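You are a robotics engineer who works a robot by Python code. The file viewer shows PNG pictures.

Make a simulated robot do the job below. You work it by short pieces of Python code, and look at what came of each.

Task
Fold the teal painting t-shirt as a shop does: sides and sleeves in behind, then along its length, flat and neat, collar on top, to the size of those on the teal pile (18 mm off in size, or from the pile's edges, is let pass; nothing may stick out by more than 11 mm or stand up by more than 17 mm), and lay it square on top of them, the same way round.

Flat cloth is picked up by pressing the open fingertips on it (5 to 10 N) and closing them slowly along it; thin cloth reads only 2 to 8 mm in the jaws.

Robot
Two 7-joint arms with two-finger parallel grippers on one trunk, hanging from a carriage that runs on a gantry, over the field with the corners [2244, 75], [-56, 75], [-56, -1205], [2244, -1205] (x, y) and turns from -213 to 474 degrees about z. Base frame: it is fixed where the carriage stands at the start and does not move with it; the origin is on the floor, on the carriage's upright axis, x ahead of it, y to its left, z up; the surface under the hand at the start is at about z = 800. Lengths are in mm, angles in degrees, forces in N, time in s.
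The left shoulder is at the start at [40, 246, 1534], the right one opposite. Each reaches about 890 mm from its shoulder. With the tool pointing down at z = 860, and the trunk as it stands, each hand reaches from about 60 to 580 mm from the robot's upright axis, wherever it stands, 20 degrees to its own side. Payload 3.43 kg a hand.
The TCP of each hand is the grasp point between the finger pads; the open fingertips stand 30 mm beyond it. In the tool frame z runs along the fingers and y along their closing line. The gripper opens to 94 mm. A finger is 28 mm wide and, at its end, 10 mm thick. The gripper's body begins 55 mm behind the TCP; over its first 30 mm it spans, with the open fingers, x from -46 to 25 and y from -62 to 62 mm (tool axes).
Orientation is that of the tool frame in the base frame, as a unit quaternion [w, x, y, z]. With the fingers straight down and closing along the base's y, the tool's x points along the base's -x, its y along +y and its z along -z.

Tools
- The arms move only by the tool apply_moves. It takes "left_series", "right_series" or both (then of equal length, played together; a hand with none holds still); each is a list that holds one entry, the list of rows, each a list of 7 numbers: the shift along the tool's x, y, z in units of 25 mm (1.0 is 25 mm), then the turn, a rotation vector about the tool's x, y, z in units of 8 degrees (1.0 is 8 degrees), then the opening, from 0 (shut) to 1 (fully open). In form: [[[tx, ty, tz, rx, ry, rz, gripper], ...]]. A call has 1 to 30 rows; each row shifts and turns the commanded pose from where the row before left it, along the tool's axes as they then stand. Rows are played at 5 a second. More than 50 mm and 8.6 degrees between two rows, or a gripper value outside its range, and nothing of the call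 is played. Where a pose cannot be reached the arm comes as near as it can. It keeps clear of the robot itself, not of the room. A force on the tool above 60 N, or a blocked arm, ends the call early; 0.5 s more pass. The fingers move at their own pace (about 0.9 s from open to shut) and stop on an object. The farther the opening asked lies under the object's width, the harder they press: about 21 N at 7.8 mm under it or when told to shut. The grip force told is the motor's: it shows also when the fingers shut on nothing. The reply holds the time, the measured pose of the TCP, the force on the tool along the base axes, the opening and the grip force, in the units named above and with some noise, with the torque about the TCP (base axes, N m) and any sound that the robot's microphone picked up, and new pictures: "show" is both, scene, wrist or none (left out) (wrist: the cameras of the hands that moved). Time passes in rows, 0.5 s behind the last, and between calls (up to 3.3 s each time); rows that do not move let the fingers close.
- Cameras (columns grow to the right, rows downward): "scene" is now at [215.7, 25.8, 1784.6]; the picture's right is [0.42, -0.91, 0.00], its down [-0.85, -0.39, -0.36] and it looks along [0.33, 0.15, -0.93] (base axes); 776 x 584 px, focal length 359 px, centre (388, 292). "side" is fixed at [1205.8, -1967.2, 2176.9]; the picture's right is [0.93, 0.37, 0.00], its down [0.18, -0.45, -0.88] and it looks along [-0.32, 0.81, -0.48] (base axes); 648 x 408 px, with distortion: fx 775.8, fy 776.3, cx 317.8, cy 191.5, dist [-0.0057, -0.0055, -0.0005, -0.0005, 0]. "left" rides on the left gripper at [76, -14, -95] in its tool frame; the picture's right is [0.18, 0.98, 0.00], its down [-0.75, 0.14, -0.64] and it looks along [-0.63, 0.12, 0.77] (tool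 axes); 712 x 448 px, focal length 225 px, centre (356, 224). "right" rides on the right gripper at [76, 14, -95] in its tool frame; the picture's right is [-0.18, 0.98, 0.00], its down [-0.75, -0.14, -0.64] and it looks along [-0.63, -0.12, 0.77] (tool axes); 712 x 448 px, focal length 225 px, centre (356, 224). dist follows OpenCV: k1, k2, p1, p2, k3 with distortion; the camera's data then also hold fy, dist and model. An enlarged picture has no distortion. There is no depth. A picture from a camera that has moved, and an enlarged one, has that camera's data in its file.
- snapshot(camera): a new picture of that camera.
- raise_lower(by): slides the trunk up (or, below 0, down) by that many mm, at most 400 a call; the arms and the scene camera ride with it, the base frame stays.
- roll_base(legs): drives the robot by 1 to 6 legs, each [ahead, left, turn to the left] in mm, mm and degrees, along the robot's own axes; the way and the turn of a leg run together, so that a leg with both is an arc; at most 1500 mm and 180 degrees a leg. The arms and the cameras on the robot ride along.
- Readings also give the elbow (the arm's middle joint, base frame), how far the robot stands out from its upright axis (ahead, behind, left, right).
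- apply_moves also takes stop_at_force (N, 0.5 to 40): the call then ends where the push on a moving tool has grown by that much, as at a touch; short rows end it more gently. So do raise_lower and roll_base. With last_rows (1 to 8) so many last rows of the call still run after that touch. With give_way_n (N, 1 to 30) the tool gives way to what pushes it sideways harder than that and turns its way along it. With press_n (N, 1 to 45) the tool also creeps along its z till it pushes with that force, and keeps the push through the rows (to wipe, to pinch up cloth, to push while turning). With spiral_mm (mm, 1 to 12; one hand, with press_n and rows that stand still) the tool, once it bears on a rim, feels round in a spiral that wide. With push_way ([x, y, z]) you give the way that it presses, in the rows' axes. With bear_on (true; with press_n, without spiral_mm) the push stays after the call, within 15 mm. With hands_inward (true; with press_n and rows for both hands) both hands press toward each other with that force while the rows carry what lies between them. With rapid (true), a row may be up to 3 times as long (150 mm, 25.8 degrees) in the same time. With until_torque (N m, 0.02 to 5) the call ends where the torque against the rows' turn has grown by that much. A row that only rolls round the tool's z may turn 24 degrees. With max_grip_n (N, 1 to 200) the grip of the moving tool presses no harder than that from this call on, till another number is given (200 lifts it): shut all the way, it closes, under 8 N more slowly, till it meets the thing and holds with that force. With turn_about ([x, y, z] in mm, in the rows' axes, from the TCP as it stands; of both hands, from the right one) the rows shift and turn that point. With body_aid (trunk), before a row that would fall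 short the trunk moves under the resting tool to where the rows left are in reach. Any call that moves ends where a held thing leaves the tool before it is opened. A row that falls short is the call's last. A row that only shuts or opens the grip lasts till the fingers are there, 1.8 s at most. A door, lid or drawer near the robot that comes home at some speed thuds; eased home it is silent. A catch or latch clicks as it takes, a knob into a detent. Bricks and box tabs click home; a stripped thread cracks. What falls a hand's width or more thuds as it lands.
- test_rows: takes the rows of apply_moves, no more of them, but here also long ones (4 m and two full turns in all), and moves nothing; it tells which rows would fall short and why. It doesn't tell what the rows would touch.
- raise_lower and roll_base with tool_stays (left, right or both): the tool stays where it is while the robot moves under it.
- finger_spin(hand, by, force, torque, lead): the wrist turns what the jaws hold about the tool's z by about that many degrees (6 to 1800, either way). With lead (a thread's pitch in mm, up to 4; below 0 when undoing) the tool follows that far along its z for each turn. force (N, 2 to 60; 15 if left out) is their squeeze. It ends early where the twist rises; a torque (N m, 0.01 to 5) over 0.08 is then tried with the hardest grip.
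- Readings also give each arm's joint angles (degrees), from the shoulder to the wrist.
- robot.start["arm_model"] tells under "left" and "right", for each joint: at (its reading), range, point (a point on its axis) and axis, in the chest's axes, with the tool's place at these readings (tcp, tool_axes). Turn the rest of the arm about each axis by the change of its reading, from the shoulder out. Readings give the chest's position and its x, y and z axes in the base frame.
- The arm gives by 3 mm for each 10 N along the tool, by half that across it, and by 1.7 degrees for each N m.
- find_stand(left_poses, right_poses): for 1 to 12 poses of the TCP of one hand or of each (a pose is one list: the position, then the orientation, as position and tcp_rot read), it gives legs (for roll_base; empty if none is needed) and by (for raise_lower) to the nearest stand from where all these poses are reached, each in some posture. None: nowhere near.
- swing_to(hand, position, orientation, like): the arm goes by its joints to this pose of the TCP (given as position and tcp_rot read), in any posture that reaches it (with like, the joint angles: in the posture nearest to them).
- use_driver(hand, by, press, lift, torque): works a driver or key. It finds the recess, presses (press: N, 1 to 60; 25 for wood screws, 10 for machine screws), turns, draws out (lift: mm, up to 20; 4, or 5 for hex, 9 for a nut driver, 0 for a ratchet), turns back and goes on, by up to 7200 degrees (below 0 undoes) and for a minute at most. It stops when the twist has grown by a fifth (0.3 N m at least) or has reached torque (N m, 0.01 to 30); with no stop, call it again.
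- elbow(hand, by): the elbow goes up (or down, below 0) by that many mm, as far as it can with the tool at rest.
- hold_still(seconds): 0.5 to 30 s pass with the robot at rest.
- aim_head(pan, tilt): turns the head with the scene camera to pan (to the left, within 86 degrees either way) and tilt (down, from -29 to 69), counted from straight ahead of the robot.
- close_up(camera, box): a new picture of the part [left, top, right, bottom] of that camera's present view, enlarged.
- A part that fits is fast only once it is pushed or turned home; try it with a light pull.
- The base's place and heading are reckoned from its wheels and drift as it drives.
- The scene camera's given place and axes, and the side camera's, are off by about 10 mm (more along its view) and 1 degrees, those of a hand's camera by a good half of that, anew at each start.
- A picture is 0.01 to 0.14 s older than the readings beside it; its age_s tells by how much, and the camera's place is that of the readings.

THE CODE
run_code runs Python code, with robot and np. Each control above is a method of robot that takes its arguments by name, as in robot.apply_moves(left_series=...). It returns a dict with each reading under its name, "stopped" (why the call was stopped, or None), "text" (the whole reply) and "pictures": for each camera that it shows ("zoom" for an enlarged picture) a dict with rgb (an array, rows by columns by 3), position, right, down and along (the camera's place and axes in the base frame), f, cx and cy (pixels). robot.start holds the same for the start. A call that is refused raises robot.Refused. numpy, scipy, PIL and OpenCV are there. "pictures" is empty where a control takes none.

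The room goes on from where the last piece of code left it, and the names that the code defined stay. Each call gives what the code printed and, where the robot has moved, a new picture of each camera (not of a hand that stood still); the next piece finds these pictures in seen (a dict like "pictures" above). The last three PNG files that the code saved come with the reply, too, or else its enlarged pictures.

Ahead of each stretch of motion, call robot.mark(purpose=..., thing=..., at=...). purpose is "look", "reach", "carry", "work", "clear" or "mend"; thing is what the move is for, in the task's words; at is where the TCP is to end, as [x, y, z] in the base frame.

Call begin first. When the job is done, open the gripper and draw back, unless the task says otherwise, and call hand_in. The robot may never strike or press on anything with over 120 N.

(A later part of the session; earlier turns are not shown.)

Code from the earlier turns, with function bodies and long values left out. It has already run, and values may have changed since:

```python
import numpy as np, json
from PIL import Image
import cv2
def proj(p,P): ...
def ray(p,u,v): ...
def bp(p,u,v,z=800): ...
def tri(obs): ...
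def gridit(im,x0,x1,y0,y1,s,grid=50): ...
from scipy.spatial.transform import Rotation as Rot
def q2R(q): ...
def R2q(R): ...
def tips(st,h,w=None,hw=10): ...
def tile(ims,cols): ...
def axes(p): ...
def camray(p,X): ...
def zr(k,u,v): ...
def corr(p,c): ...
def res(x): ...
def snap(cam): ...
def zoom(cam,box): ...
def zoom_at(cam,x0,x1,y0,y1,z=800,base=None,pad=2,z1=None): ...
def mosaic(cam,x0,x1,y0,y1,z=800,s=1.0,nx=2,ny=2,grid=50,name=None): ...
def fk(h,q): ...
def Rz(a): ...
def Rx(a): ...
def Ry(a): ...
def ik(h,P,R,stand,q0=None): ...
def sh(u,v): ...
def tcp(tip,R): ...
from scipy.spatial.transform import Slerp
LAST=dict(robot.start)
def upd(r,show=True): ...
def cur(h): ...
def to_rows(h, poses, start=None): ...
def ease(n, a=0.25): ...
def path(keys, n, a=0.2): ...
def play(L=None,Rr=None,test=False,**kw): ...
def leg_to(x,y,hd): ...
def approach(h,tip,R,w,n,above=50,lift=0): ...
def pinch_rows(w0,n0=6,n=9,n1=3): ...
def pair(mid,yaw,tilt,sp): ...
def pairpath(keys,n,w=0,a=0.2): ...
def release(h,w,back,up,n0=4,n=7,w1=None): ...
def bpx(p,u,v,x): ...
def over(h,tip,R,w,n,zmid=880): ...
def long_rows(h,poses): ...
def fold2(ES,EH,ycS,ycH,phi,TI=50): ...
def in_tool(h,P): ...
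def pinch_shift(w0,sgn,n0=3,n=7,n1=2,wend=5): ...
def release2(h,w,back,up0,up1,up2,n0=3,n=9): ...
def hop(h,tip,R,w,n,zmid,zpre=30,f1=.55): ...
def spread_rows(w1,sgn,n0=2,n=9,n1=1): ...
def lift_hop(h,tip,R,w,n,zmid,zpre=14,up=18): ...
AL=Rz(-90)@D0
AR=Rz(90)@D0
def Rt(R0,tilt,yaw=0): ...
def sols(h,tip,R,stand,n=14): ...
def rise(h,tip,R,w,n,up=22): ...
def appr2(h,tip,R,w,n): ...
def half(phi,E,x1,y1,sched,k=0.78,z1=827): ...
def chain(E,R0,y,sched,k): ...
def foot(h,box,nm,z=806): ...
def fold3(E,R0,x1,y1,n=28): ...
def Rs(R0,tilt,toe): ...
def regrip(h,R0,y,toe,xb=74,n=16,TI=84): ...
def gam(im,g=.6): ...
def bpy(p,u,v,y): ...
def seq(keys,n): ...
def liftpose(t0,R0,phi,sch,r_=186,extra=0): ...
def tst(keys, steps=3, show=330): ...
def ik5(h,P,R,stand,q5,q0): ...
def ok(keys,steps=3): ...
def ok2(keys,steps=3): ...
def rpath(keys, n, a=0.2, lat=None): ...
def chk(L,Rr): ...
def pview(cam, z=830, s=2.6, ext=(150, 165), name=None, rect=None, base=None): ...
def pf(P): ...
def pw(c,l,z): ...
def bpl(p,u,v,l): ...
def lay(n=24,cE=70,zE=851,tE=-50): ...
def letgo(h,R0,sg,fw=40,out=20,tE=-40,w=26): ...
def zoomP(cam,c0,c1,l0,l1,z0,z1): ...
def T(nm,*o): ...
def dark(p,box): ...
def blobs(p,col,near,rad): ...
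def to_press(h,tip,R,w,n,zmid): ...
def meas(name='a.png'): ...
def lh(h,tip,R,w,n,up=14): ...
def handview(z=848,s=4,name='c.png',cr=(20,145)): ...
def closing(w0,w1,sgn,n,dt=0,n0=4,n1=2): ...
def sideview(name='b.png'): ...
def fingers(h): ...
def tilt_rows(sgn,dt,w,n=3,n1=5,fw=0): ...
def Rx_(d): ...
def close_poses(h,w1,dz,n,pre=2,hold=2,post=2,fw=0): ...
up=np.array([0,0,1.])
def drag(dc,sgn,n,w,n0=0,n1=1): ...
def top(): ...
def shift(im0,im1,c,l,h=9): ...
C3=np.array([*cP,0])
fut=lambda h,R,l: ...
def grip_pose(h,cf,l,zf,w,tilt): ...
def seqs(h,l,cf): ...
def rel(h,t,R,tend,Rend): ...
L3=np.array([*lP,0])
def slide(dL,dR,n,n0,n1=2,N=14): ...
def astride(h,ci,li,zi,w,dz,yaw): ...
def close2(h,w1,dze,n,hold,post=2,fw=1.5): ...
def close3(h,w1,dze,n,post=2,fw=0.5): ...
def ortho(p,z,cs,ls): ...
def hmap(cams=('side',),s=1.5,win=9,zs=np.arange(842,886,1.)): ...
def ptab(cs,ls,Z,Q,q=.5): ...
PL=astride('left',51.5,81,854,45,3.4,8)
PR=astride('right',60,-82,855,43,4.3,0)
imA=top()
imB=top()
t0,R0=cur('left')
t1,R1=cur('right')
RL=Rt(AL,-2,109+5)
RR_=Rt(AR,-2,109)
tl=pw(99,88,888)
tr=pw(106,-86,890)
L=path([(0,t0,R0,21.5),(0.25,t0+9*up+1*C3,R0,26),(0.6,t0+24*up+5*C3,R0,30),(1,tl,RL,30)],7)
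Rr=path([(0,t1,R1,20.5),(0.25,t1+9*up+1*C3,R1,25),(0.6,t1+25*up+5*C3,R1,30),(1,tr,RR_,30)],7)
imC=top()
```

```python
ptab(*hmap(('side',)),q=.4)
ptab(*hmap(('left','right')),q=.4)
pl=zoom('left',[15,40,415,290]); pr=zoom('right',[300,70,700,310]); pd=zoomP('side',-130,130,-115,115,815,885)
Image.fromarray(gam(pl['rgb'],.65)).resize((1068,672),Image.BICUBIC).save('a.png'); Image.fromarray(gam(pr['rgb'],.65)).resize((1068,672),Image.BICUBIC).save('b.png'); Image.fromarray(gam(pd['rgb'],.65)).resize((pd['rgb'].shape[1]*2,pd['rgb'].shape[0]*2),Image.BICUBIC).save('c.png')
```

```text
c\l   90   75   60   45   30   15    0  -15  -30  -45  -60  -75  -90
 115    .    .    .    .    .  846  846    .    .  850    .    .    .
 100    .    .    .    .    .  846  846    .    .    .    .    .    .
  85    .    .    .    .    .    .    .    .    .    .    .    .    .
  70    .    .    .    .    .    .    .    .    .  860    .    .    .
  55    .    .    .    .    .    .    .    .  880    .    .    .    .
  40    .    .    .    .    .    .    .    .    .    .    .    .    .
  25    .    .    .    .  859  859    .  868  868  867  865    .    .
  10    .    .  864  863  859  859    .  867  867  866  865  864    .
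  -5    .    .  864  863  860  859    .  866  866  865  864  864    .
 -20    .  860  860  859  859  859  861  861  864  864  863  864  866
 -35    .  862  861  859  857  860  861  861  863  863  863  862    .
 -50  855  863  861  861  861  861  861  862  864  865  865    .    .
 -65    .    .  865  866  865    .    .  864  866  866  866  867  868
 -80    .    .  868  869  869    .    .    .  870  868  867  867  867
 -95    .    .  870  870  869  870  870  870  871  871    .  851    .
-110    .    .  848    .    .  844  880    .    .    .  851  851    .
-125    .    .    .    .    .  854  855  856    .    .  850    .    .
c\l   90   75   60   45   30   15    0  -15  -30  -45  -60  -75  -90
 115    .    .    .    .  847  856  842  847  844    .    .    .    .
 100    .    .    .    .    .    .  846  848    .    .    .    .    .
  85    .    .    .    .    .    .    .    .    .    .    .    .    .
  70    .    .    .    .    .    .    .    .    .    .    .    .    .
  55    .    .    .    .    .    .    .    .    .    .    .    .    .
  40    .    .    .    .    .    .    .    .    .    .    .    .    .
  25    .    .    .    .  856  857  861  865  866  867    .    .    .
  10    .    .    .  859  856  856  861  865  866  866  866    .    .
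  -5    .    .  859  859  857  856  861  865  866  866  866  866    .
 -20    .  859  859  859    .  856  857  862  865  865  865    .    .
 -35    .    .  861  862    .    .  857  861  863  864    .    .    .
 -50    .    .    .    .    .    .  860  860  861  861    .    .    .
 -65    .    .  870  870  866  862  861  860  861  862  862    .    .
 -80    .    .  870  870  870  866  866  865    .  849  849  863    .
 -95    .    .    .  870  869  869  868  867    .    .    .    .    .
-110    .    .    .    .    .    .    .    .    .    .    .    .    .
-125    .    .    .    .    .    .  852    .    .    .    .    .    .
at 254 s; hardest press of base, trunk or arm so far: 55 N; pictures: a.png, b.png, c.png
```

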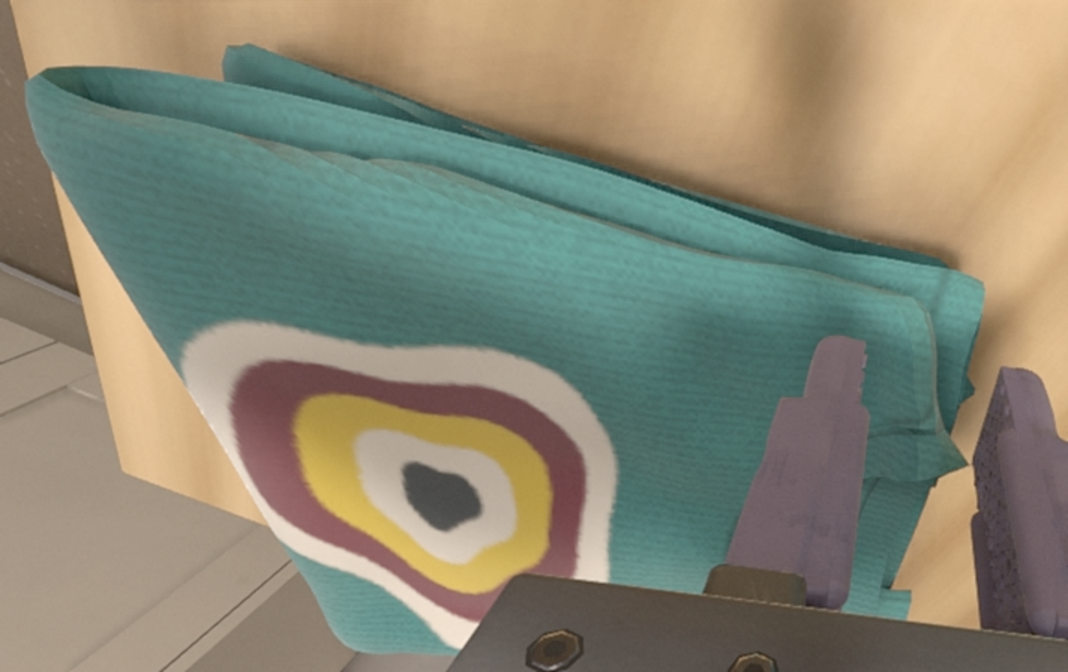

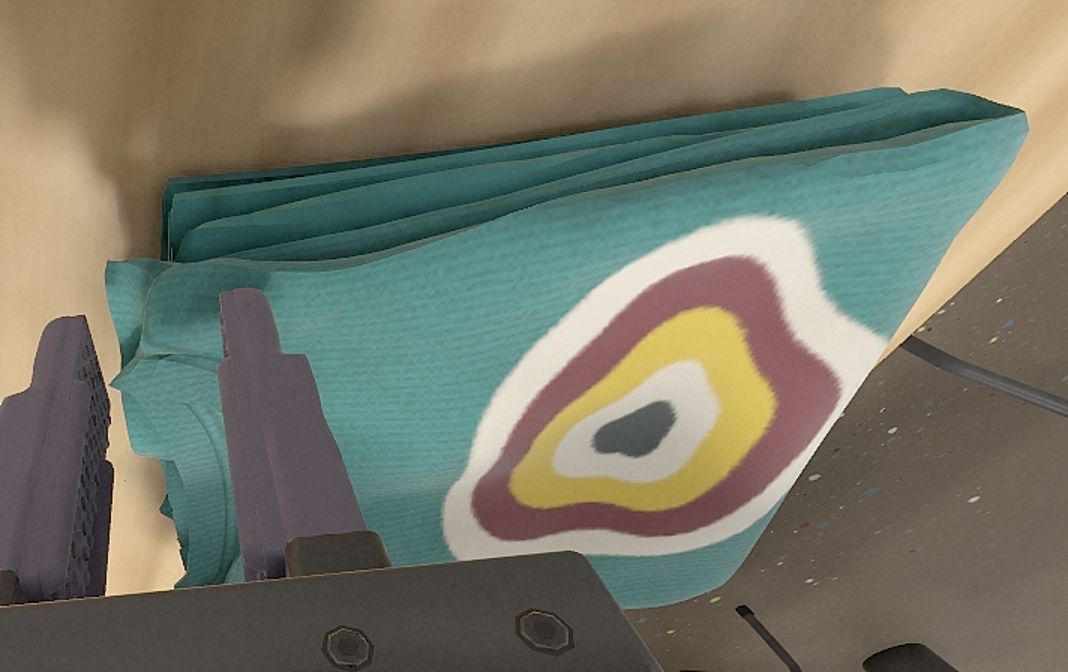

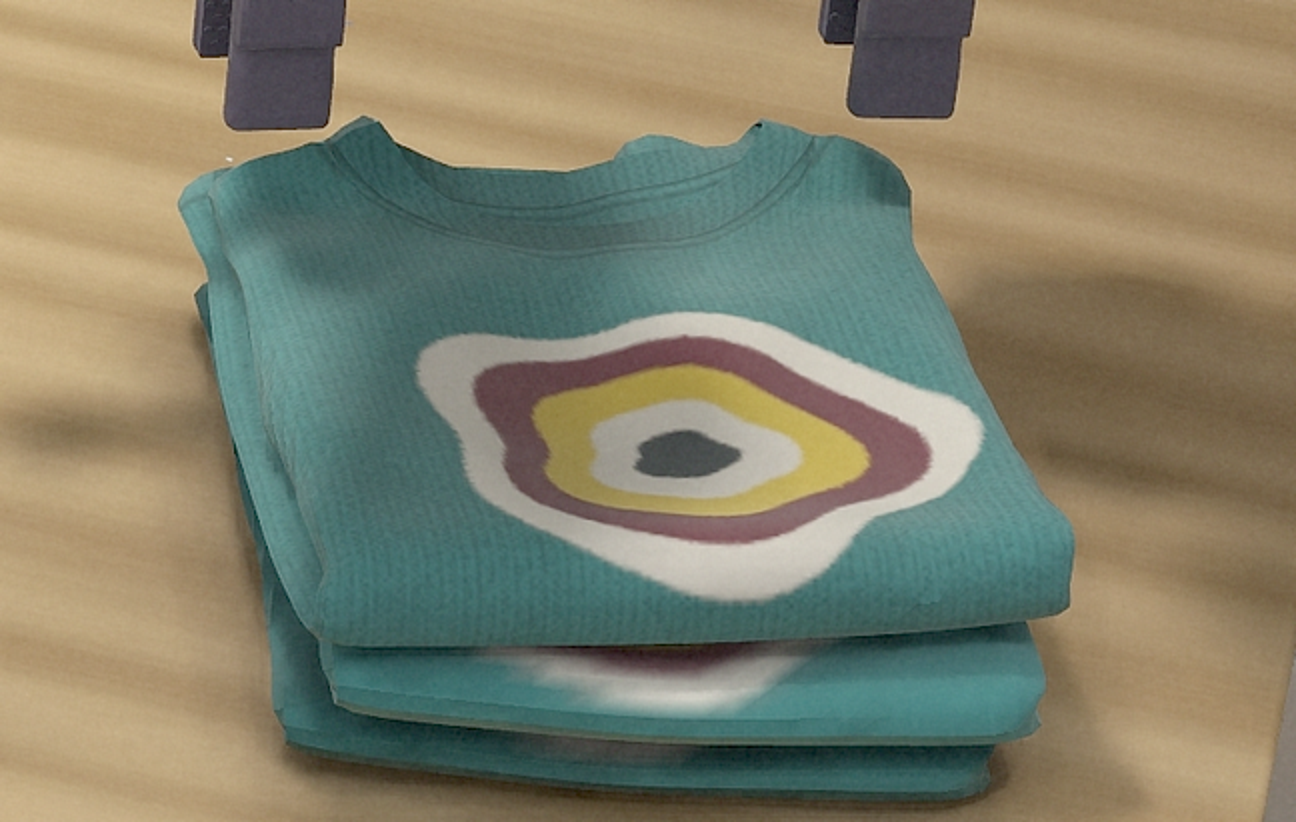

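```python
def Rc(d): return Rot.from_rotvec(np.radians(d)*C3).as_matrix()
def side_pose(h,c,li,zi,w,tilt,yaw=0):
    # li, zi: centre of the inner fingertip
    s=1 if h=='left' else -1; R=Rz(yaw)@Rc(-s*tilt)@Rt(AL if h=='left' else AR,0,109-90*s)
    return (pw(c,li,zi)-s*R[:,1]*(w/2+5),R,w)
def sfingers(h):
    t,R=cur(h); w=LAST[h+'_grip_width']; s=1 if h=='left' else -1
    return pf(t+s*R[:,1]*(w/2+5)).round(1), pf(t-s*R[:,1]*(w/2+5)).round(1)
t0,R0=cur('left'); t1,R1=cur('right')
PL=side_pose('left',-45,76,880,31,13); PR=side_pose('right',-36,-73,882,31,13)
print(pf(PL[0]),pf(PR[0]),pf(PL[0]-PL[1][:,1]*20.5),pf(PR[0]+PR[1][:,1]*20.5))
def go(t,R,P,w0,n):
    S=Slerp([0,1],Rot.from_matrix([R,P[1]])); m=(t+P[0])/2; m[2]=896
    return path([(0,t,R,w0),(0.5,m,S(.5).as_matrix(),P[2]),(1,*P)],n)
L=go(t0,R0,PL,30,18); Rr=go(t1,R1,PR,30,18)
fl=[side_pose('left',-45,76,850,31,13),side_pose('left',-45,76,850,7,17),side_pose('left',-53,75,854,7,17)]; fr=[side_pose('right',-36,-73,850,31,13),side_pose('right',-36,-73,850,7,17),side_pose('right',-56,-74,854,7,17)]
print(robot.test_rows(left_series=[to_rows('left',L)],right_series=[to_rows('right',Rr)])['text'][:300]); print(chk(L+fl,Rr+fr))
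```

```text
[-45.   96.  875.4] [-36.  -93.  877.4] [-45.  115.9 870.8] [ -36.  -112.9  872.8]
every row is in reach
ok
at 254 s; hardest press of base, trunk or arm so far: 55 N; pictures: scene, side
```

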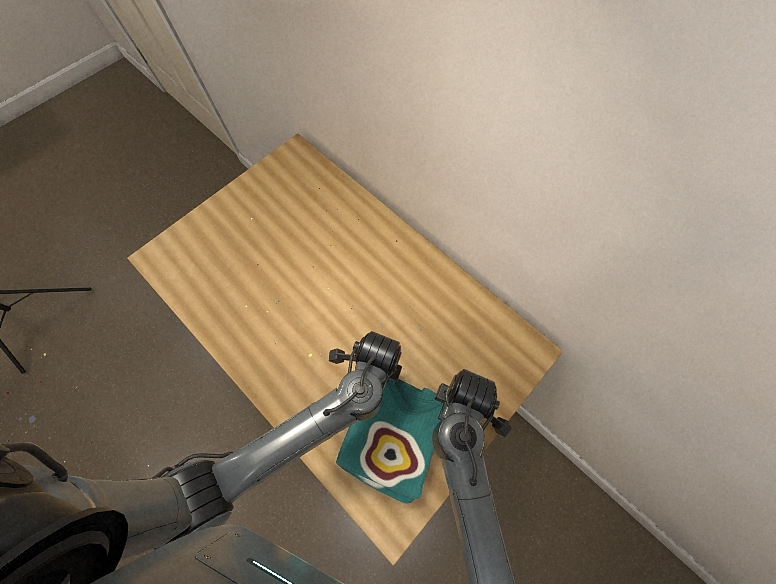

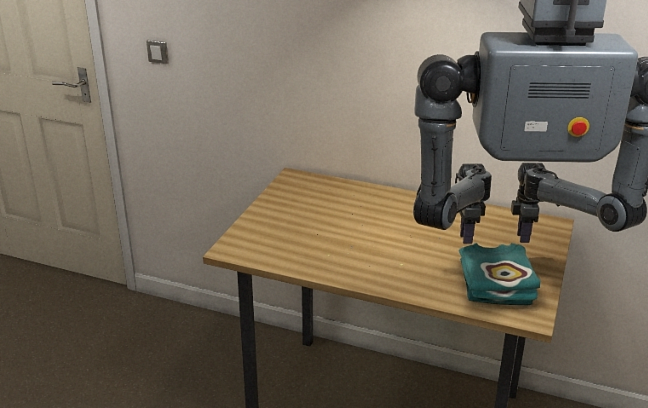

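```python
robot.mark(purpose='mend',thing='teal painting t-shirt',at=[float(x) for x in tcp(fl[0][0],fl[0][1])])
r=play(L,Rr)
for h in ('left','right'): print(h,sfingers(h),LAST[h+'_wrist_force'],LAST[h+'_grip_width'])
def sidehand(z=848,name='c.png',cr=(-100,40),s=4):
    out=[]
    for h,(l1,l0) in(('left',(135,45)),('right',(-45,-135))):
        p=zoomP(h,cr[0],cr[1],l0,l1,z,z); ls=np.arange(l1,l0,-1/s); cs=np.arange(cr[1],cr[0],-1/s)
        im=gam(ortho(p,z,cs,ls).astype(np.uint8),.65); ov=im.copy()
        for l in range(-130,131,10):
            if l0<l<l1: cv2.line(ov,(int((l1-l)*s),0),(int((l1-l)*s),im.shape[0]),(255,255,255),1); cv2.putText(im,str(l),(int((l1-l)*s)+1,10),0,.33,(255,255,0),1)
        for k in range(cr[0],cr[1],10): cv2.putText(im,str(k),(1,int((cr[1]-k)*s)-2),0,.33,(255,255,0),1)
        out.append(cv2.addWeighted(ov,.18,im,.82,0))
    Image.fromarray(np.hstack(out)).save(name)
sidehand(cr=(-90,130))
im,p=pview('scene',855,ext=(150,165),s=2.4,name='a.png',rect=(-100,94,-125,119))
```

```text
stopped: None | base [1098.1, -200.7, 108.9] chest [1094.9, -200.4, 1511.0]
  left tip [945.2 -70.6 874.9] z [ 0.21  0.07 -0.98] y [0.92 0.32 0.22] F [-1.3, 2.5, 0.7] w 30.1 gf 0.1 q [-36.5, 5.9, -14.7, 109.6, -22.6, -68.0, -143.1] el [881.0, -418.0, 1221.0]
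  right tip [1.1195e+03 2.0000e-01 8.7720e+02] z [-0.21 -0.08 -0.97] y [ 0.92  0.32 -0.22] F [-2.2, 1.0, 1.2] w 30.1 gf 0.0 q [-34.4, 5.4, -15.9, 108.8, -23.0, -69.3, -142.2] el [1391.0, -232.0, 1215.0]
left (array([-45.7,  76.1, 879.4]), array([-46. , 115.2, 870.5])) [-1.3, 2.5, 0.7] 30.1
right (array([-35.6, -72.7, 881.7]), array([ -35.7, -111.7,  872.7])) [-2.2, 1.0, 1.2] 30.1
at 258 s; hardest press of base, trunk or arm so far: 55 N; pictures: scene, right, left, side, c.png, a.png
```

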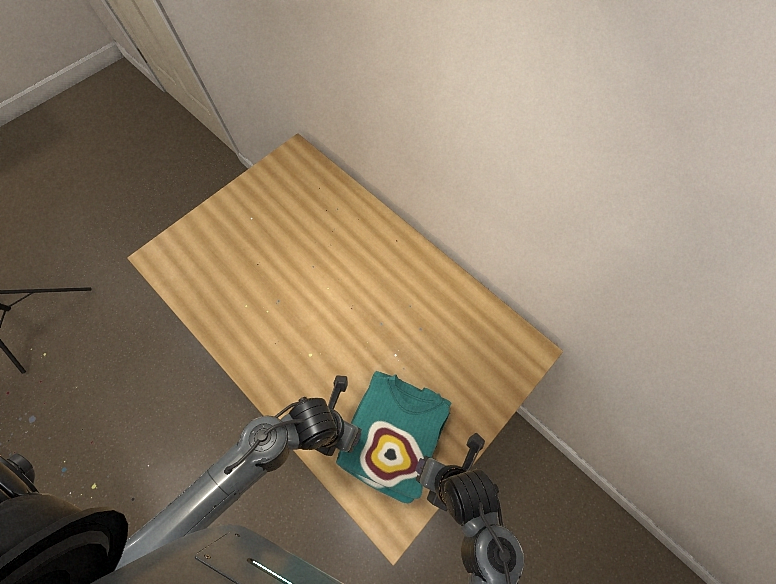

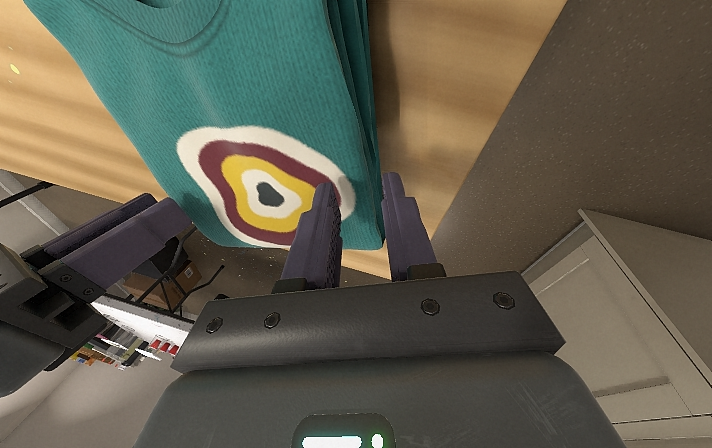

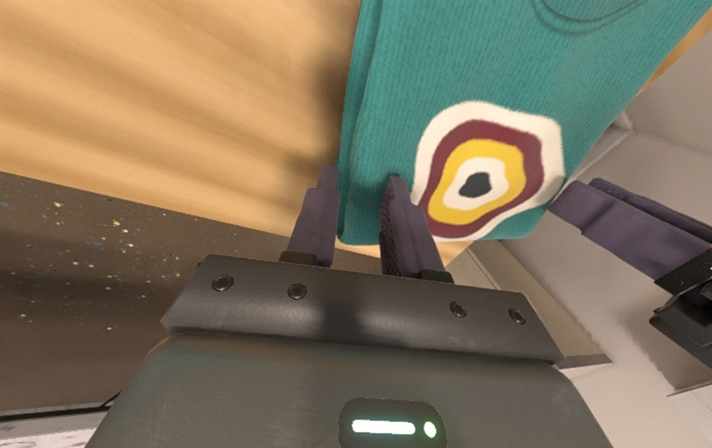

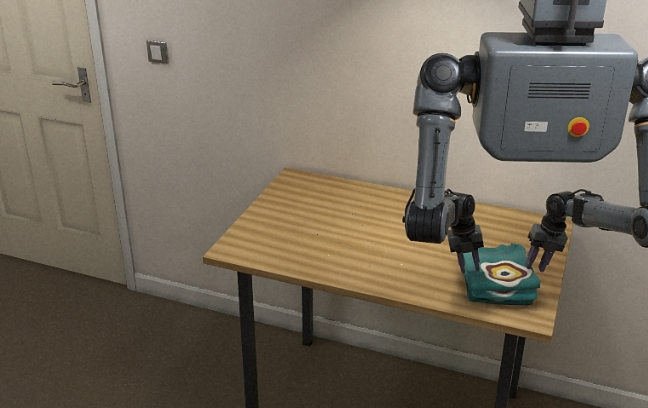

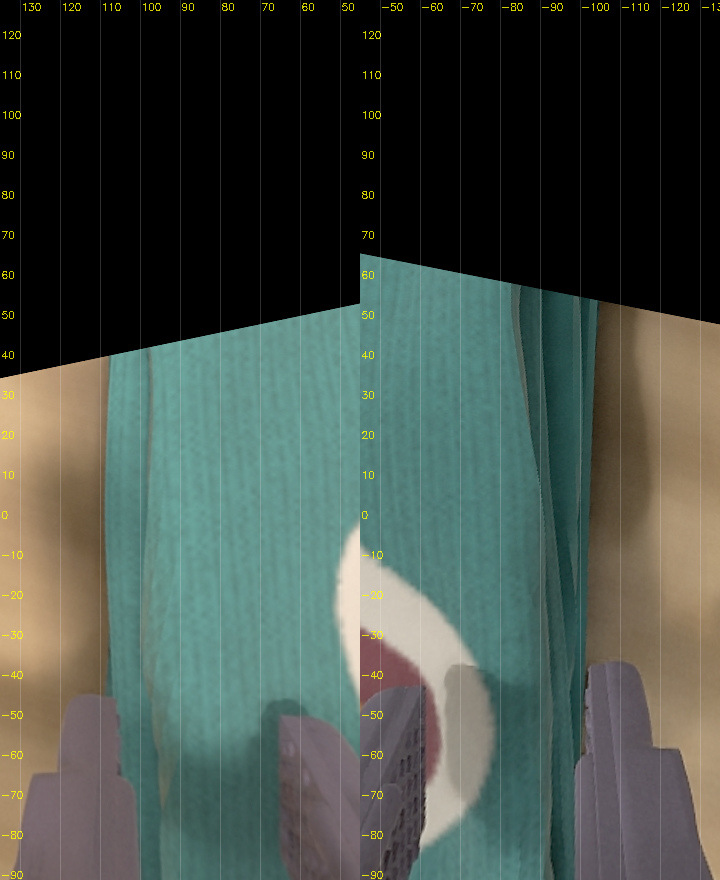

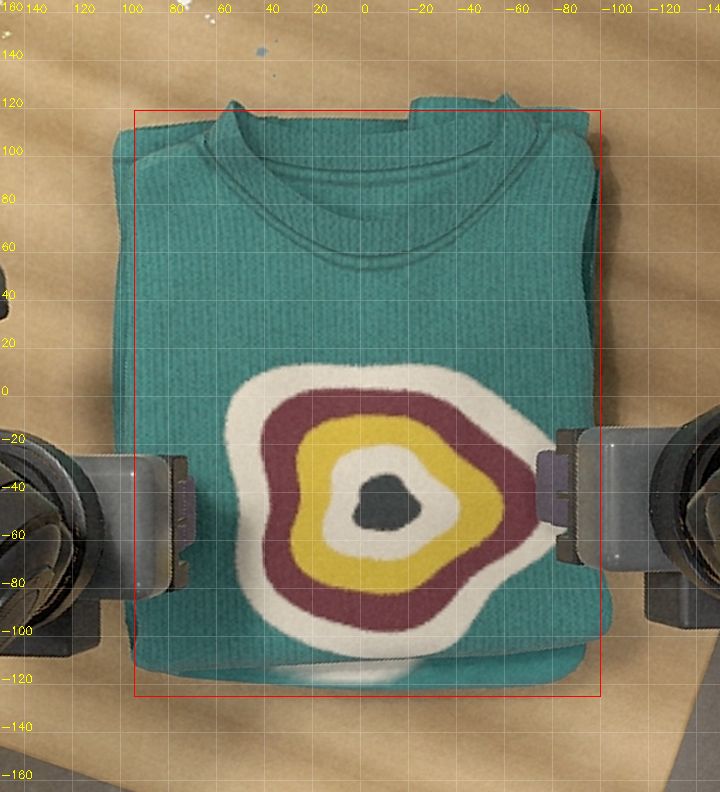

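```python
def sseq(h,c,li,w0,z,ang0):
    t,R=cur(h); p0=side_pose(h,c,li,z,w0,ang0)
    out=path([(0,t,R,30),(0.45,p0[0]+17*up,p0[1],w0),(1,*p0)],6)+[p0]
    ws=np.linspace(w0,8,7)[1:]
    for w in ws: out.append(side_pose(h,c,li,z,w,ang0+(19-ang0)*(w0-w)/(w0-8)))
    p=out[-1]; return out+[(p[0],p[1],0)]*3
L=sseq('left',-45,79,31,852,15); Rr=sseq('right',-36,-71,28,852.5,14.5)
for p in (L[6],L[9],L[-4]): print(pf(p[0]-p[1][:,1]*(p[2]/2+5)).round(1),p[2])
for p in (Rr[6],Rr[9],Rr[-4]): print(pf(p[0]+p[1][:,1]*(p[2]/2+5)).round(1),p[2])
print(chk(L,Rr))
imA=top()
r=play(L,Rr,max_grip_n=8)
for h in ('left','right'): print(h,sfingers(h),LAST[h+'_wrist_force'],LAST[h+'_grip_width'],LAST[h+'_finger_force'])
im,p=pview('scene',855,ext=(150,165),s=2.4,name='a.png',rect=(-100,94,-125,119))
pl=zoom('left',[290,110,440,240]); pr=zoom('right',[290,110,440,240])
Image.fromarray(np.hstack([gam(pl['rgb'],.6),gam(pr['rgb'],.6)])).save('c.png'); sideview()
```

```text
[-45.  118.6 841.4] 31
[-45.  107.2 843.4] 19.5
[-45.   96.  846.1] 8.0
[ -36.  -107.8  843. ] 28
[-36.  -97.8 844.4] 18.0
[-36.  -88.  846.6] 8.0
ok
stopped: None | base [1098.1, -200.7, 108.9] chest [1094.9, -200.3, 1511.7]
  left tip [953.  -66.  850.4] z [ 0.31  0.11 -0.94] y [0.89 0.3  0.33] F [-0.1, 0.0, 3.5] w 6.5 gf 7.5 q [-35.3, 0.6, -6.5, 102.7, -34.2, -61.1, -143.6] el [905.0, -404.0, 1217.0]
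  right tip [1108.    -3.8  850.1] z [-0.31 -0.11 -0.95] y [ 0.89  0.31 -0.33] F [-0.7, 2.3, 5.2] w 5.3 gf 8.4 q [-33.5, 0.9, -9.3, 101.6, -32.0, -61.8, -142.6] el [1367.0, -235.0, 1212.0]
left (array([-44.1,  79. , 853. ]), array([-44. ,  94.6, 847.7])) [-0.1, 0.0, 3.5] 6.5 7.5
right (array([-35.7, -72.8, 852.6]), array([-35.7, -87.3, 847.6])) [-0.7, 2.3, 5.2] 5.3 8.4
at 262 s; hardest press of base, trunk or arm so far: 55 N; pictures: scene, right, left, side, a.png, c.png, b.png
```

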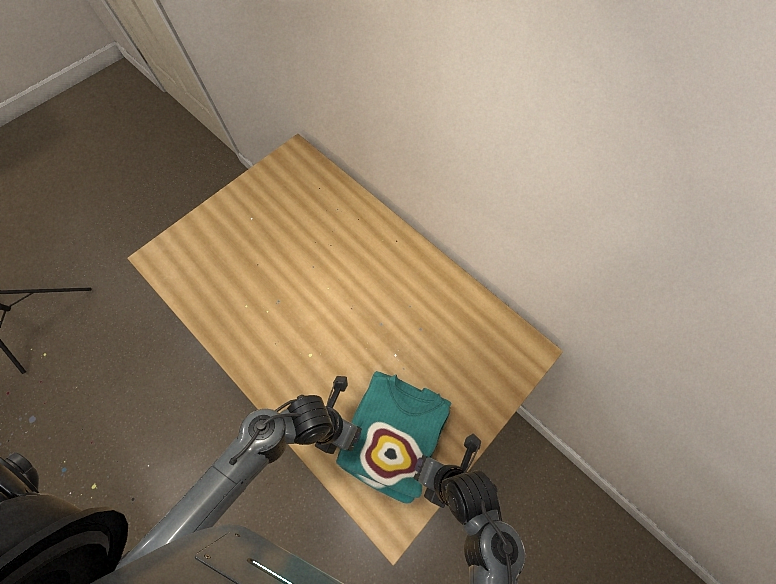

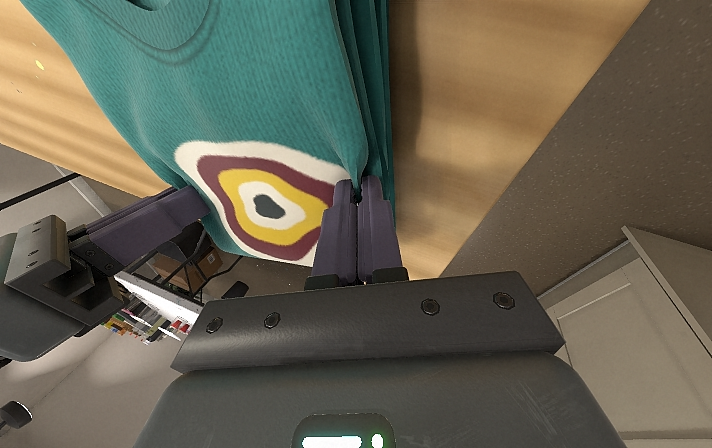

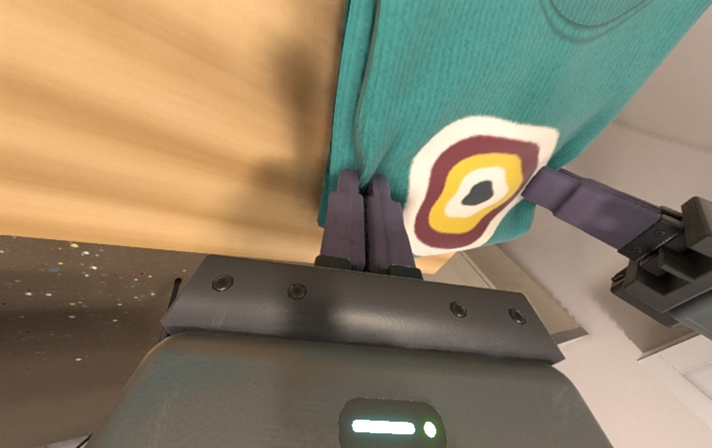

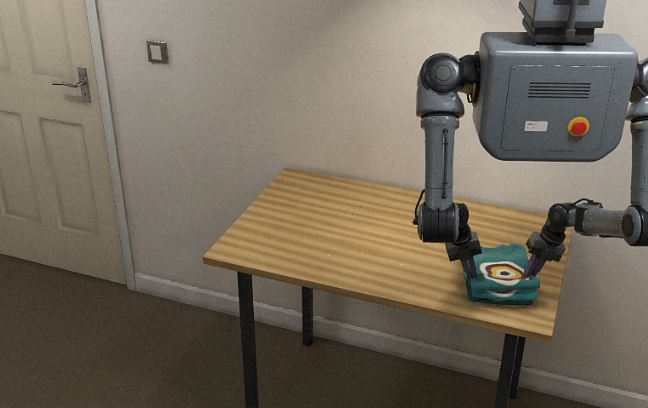

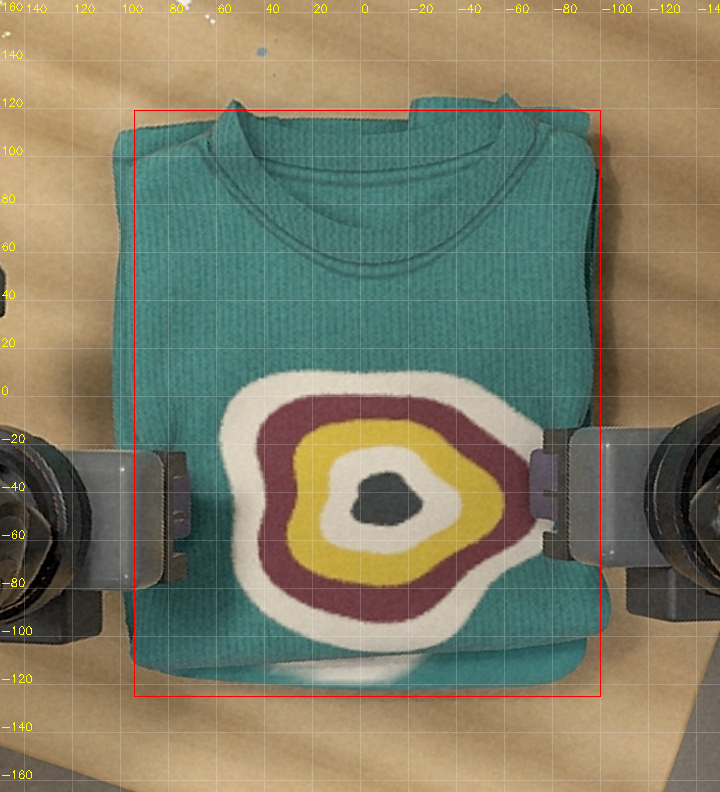

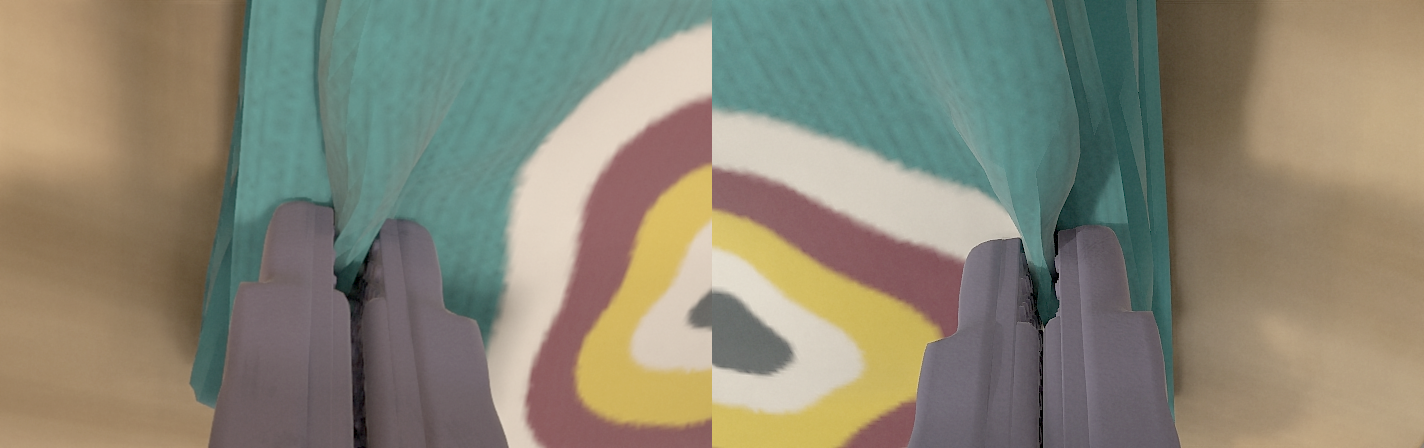

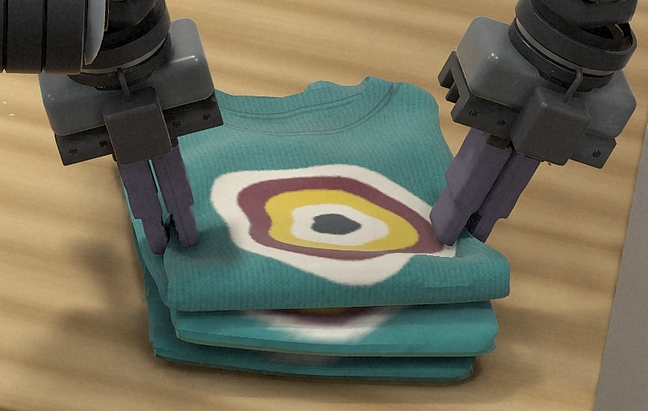

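```python
def rep(imA,imB,pts):
    for n,(c,l) in pts.items(): print(n,shift(imA,imB,c,l,h=14 if n in('print','collar') else 7),end='; ')
    print()
imA=top()
robot.mark(purpose='mend',thing='teal painting t-shirt',at=[float(x) for x in tcp(pw(-53,82,849),cur('left')[1])])
r=slide((-7,-2.5),(-13,-2.5),4,4,N=7)
for h in ('left','right'): print(h,sfingers(h),LAST[h+'_wrist_force'],LAST[h+'_grip_width'],LAST[h+'_finger_force'])
imB=top()
rep(imA,imB,dict(flap=(123,-22),hemL=(109,101),hemR=(117,-95),tipL=(121,53),tipR=(124,-60),print=(-34,-10),collar=(55,-2)))
im,p=pview('scene',855,ext=(150,165),s=2.4,name='a.png',rect=(-100,94,-125,119)); sideview()
```

```text
stopped: None | base [1098.1, -200.7, 108.9] chest [1094.6, -199.9, 1511.7]
  left tip [957.  -69.1 849.6] z [ 0.31  0.11 -0.94] y [0.9  0.3  0.33] F [-3.0, 1.8, 4.9] w 4.7 gf 9.2 q [-35.9, 1.4, -7.9, 102.8, -32.6, -60.3, -143.7] el [902.0, -408.0, 1219.0]
  right tip [1111.7  -13.3  849. ] z [-0.32 -0.1  -0.94] y [ 0.89  0.31 -0.33] F [-2.2, 4.3, 5.8] w 5.0 gf 8.7 q [-35.1, 2.2, -10.4, 102.3, -30.7, -59.9, -142.6] el [1377.0, -241.0, 1217.0]
left (array([-48.3,  77. , 852. ]), array([-48.2,  90.9, 847.1])) [-3.0, 1.8, 4.9] 4.7 9.2
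right (array([-45.9, -73.3, 851.5]), array([-45.9, -87.5, 846.5])) [-2.2, 4.3, 5.8] 5.0 8.7
flap (-0.25, -1.0, 0.98); hemL (0.25, 0.25, 0.99); hemR (-0.25, -1.25, 0.99); tipL (-0.75, -1.25, 0.96); tipR (-0.75, -2.0, 0.94); print (-5.0, -0.75, 1.0); collar (-5.25, -2.75, 0.86);
at 265 s; hardest press of base, trunk or arm so far: 55 N; pictures: scene, right, left, side, a.png, b.png
```

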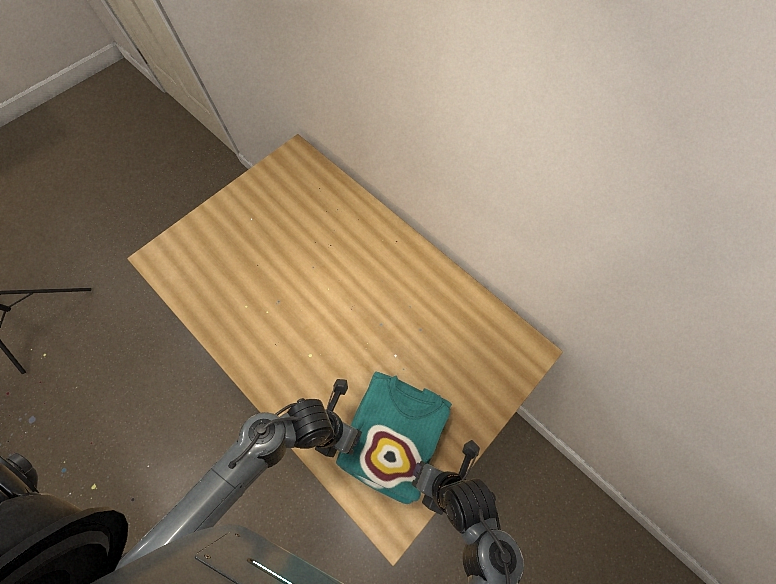

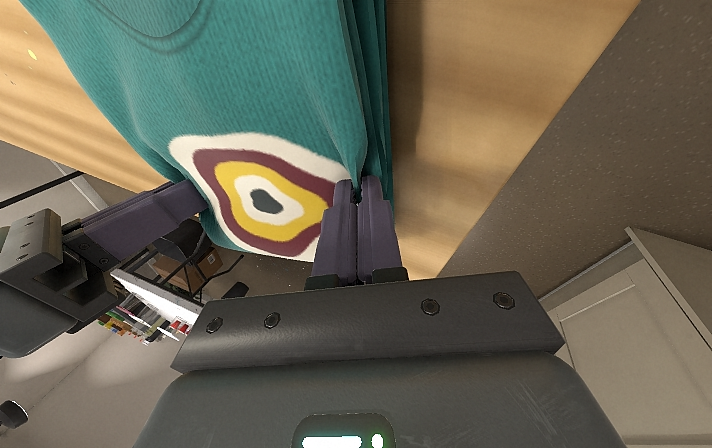

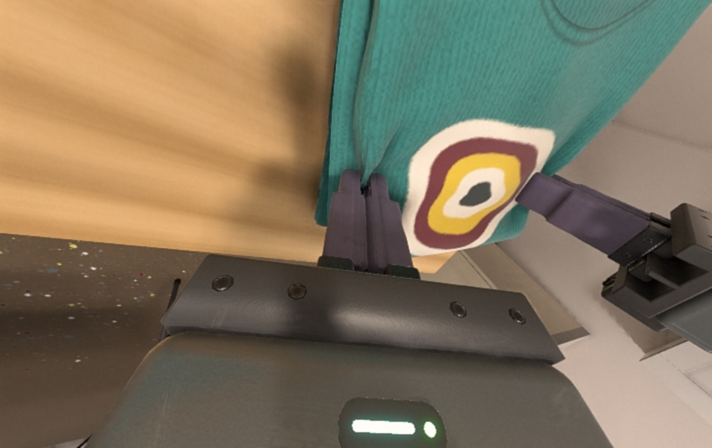

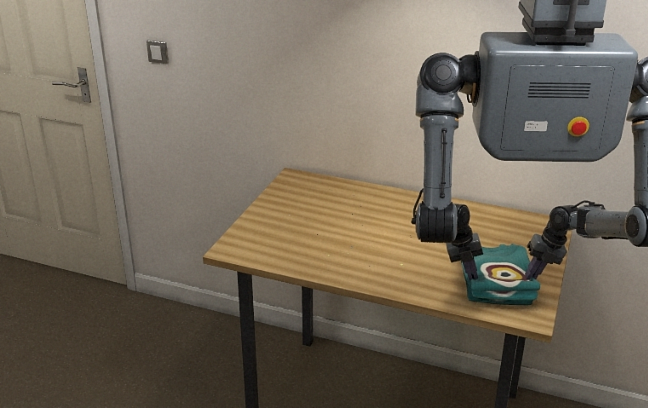

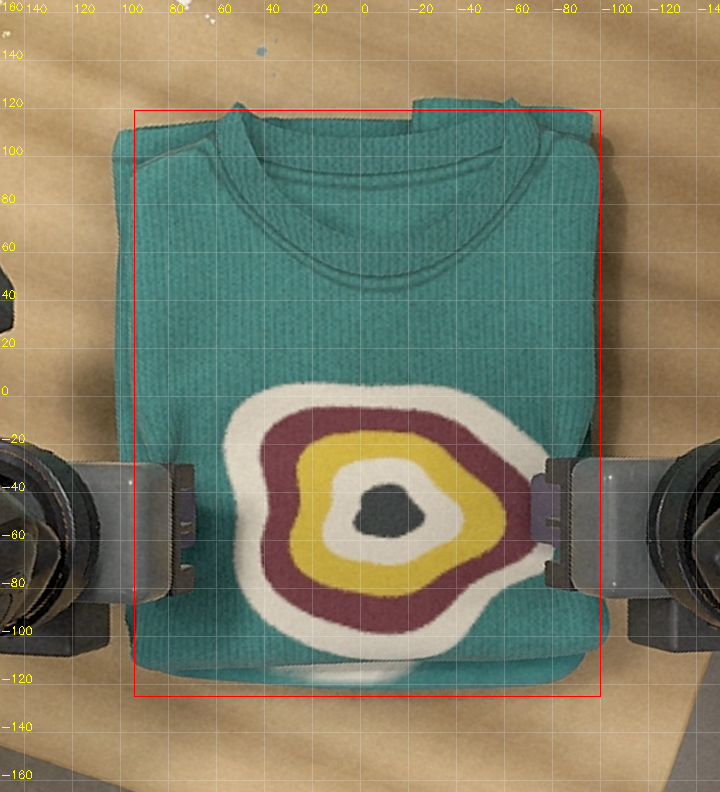

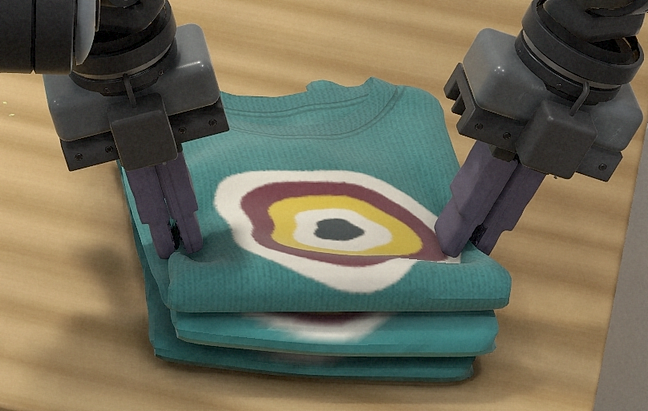

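```python
def lean_slide(h,dt,d,n0,nh,n,n1=2):
    t,R=cur(h); s=1 if h=='left' else -1; out=[]
    for i in range(n0): out.append((t+0.6*up*(i+1)/n0,Rc(-s*dt*(i+1)/n0)@R,0))
    p=out[-1]; out+=[p]*nh
    out+=[(p[0]+(d[0]*C3+d[1]*L3)*(i+1)/n,p[1],0) for i in range(n)]
    return out+[out[-1]]*n1
L=lean_slide('left',11,(-4,0),3,4,3); Rr=lean_slide('right',11,(-7,0),3,4,3)
print(robot.test_rows(left_series=[to_rows('left',L)],right_series=[to_rows('right',Rr)])['text'][:300])
imA=top()
r=play(L,Rr,press_n=8,bear_on=True)
for h in ('left','right'): print(h,sfingers(h),LAST[h+'_wrist_force'],LAST[h+'_grip_width'],LAST[h+'_finger_force'])
imB=top()
rep(imA,imB,dict(flap=(123,-23),hemL=(109,101),hemR=(117,-96),tipL=(120,52),tipR=(123,-62),print=(-39,-10),collar=(50,-5)))
im,p=pview('scene',855,ext=(150,165),s=2.4,name='a.png',rect=(-100,94,-125,119)); sideview()
pl=zoom('left',[290,110,440,240]); pr=zoom('right',[290,110,440,240])
Image.fromarray(np.hstack([gam(pl['rgb'],.6),gam(pr['rgb'],.6)])).save('c.png')
```

```text
every row is in reach
stopped: None | base [1098.1, -200.7, 108.9] chest [1094.5, -199.6, 1511.7]
  left tip [957.5 -71.2 850.4] z [ 0.47  0.17 -0.86] y [0.82 0.28 0.5 ] F [-3.3, 4.5, 7.8] w 4.3 gf 8.3 q [-33.7, -2.6, 5.0, 97.7, -56.0, -52.1, -136.8] el [914.0, -392.0, 1213.0]
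  right tip [1114.2  -17.9  850.1] z [-0.48 -0.15 -0.86] y [ 0.82  0.28 -0.5 ] F [-2.6, 5.8, 8.3] w 4.7 gf 7.5 q [-33.8, -1.9, 2.6, 97.7, -53.9, -51.6, -136.0] el [1358.0, -240.0, 1213.0]
left (array([-50.4,  78. , 853.9]), array([-50.4,  90.4, 846.8])) [-3.3, 4.5, 7.8] 4.3 8.3
right (array([-51.1, -74.9, 853.8]), array([-51.1, -87.6, 846.4])) [-2.6, 5.8, 8.3] 4.7 7.5
flap (-1.0, -1.75, 0.97); hemL (-1.5, 0.5, 0.99); hemR (-0.5, -1.25, 0.99); tipL (-0.75, 0.0, 0.89); tipR (-0.25, 8.5, 0.93); print (-4.0, -0.75, 1.0); collar (-4.0, -2.0, 0.81);
at 268 s; hardest press of base, trunk or arm so far: 55 N; pictures: scene, right, left, side, a.png, b.png, c.png
```

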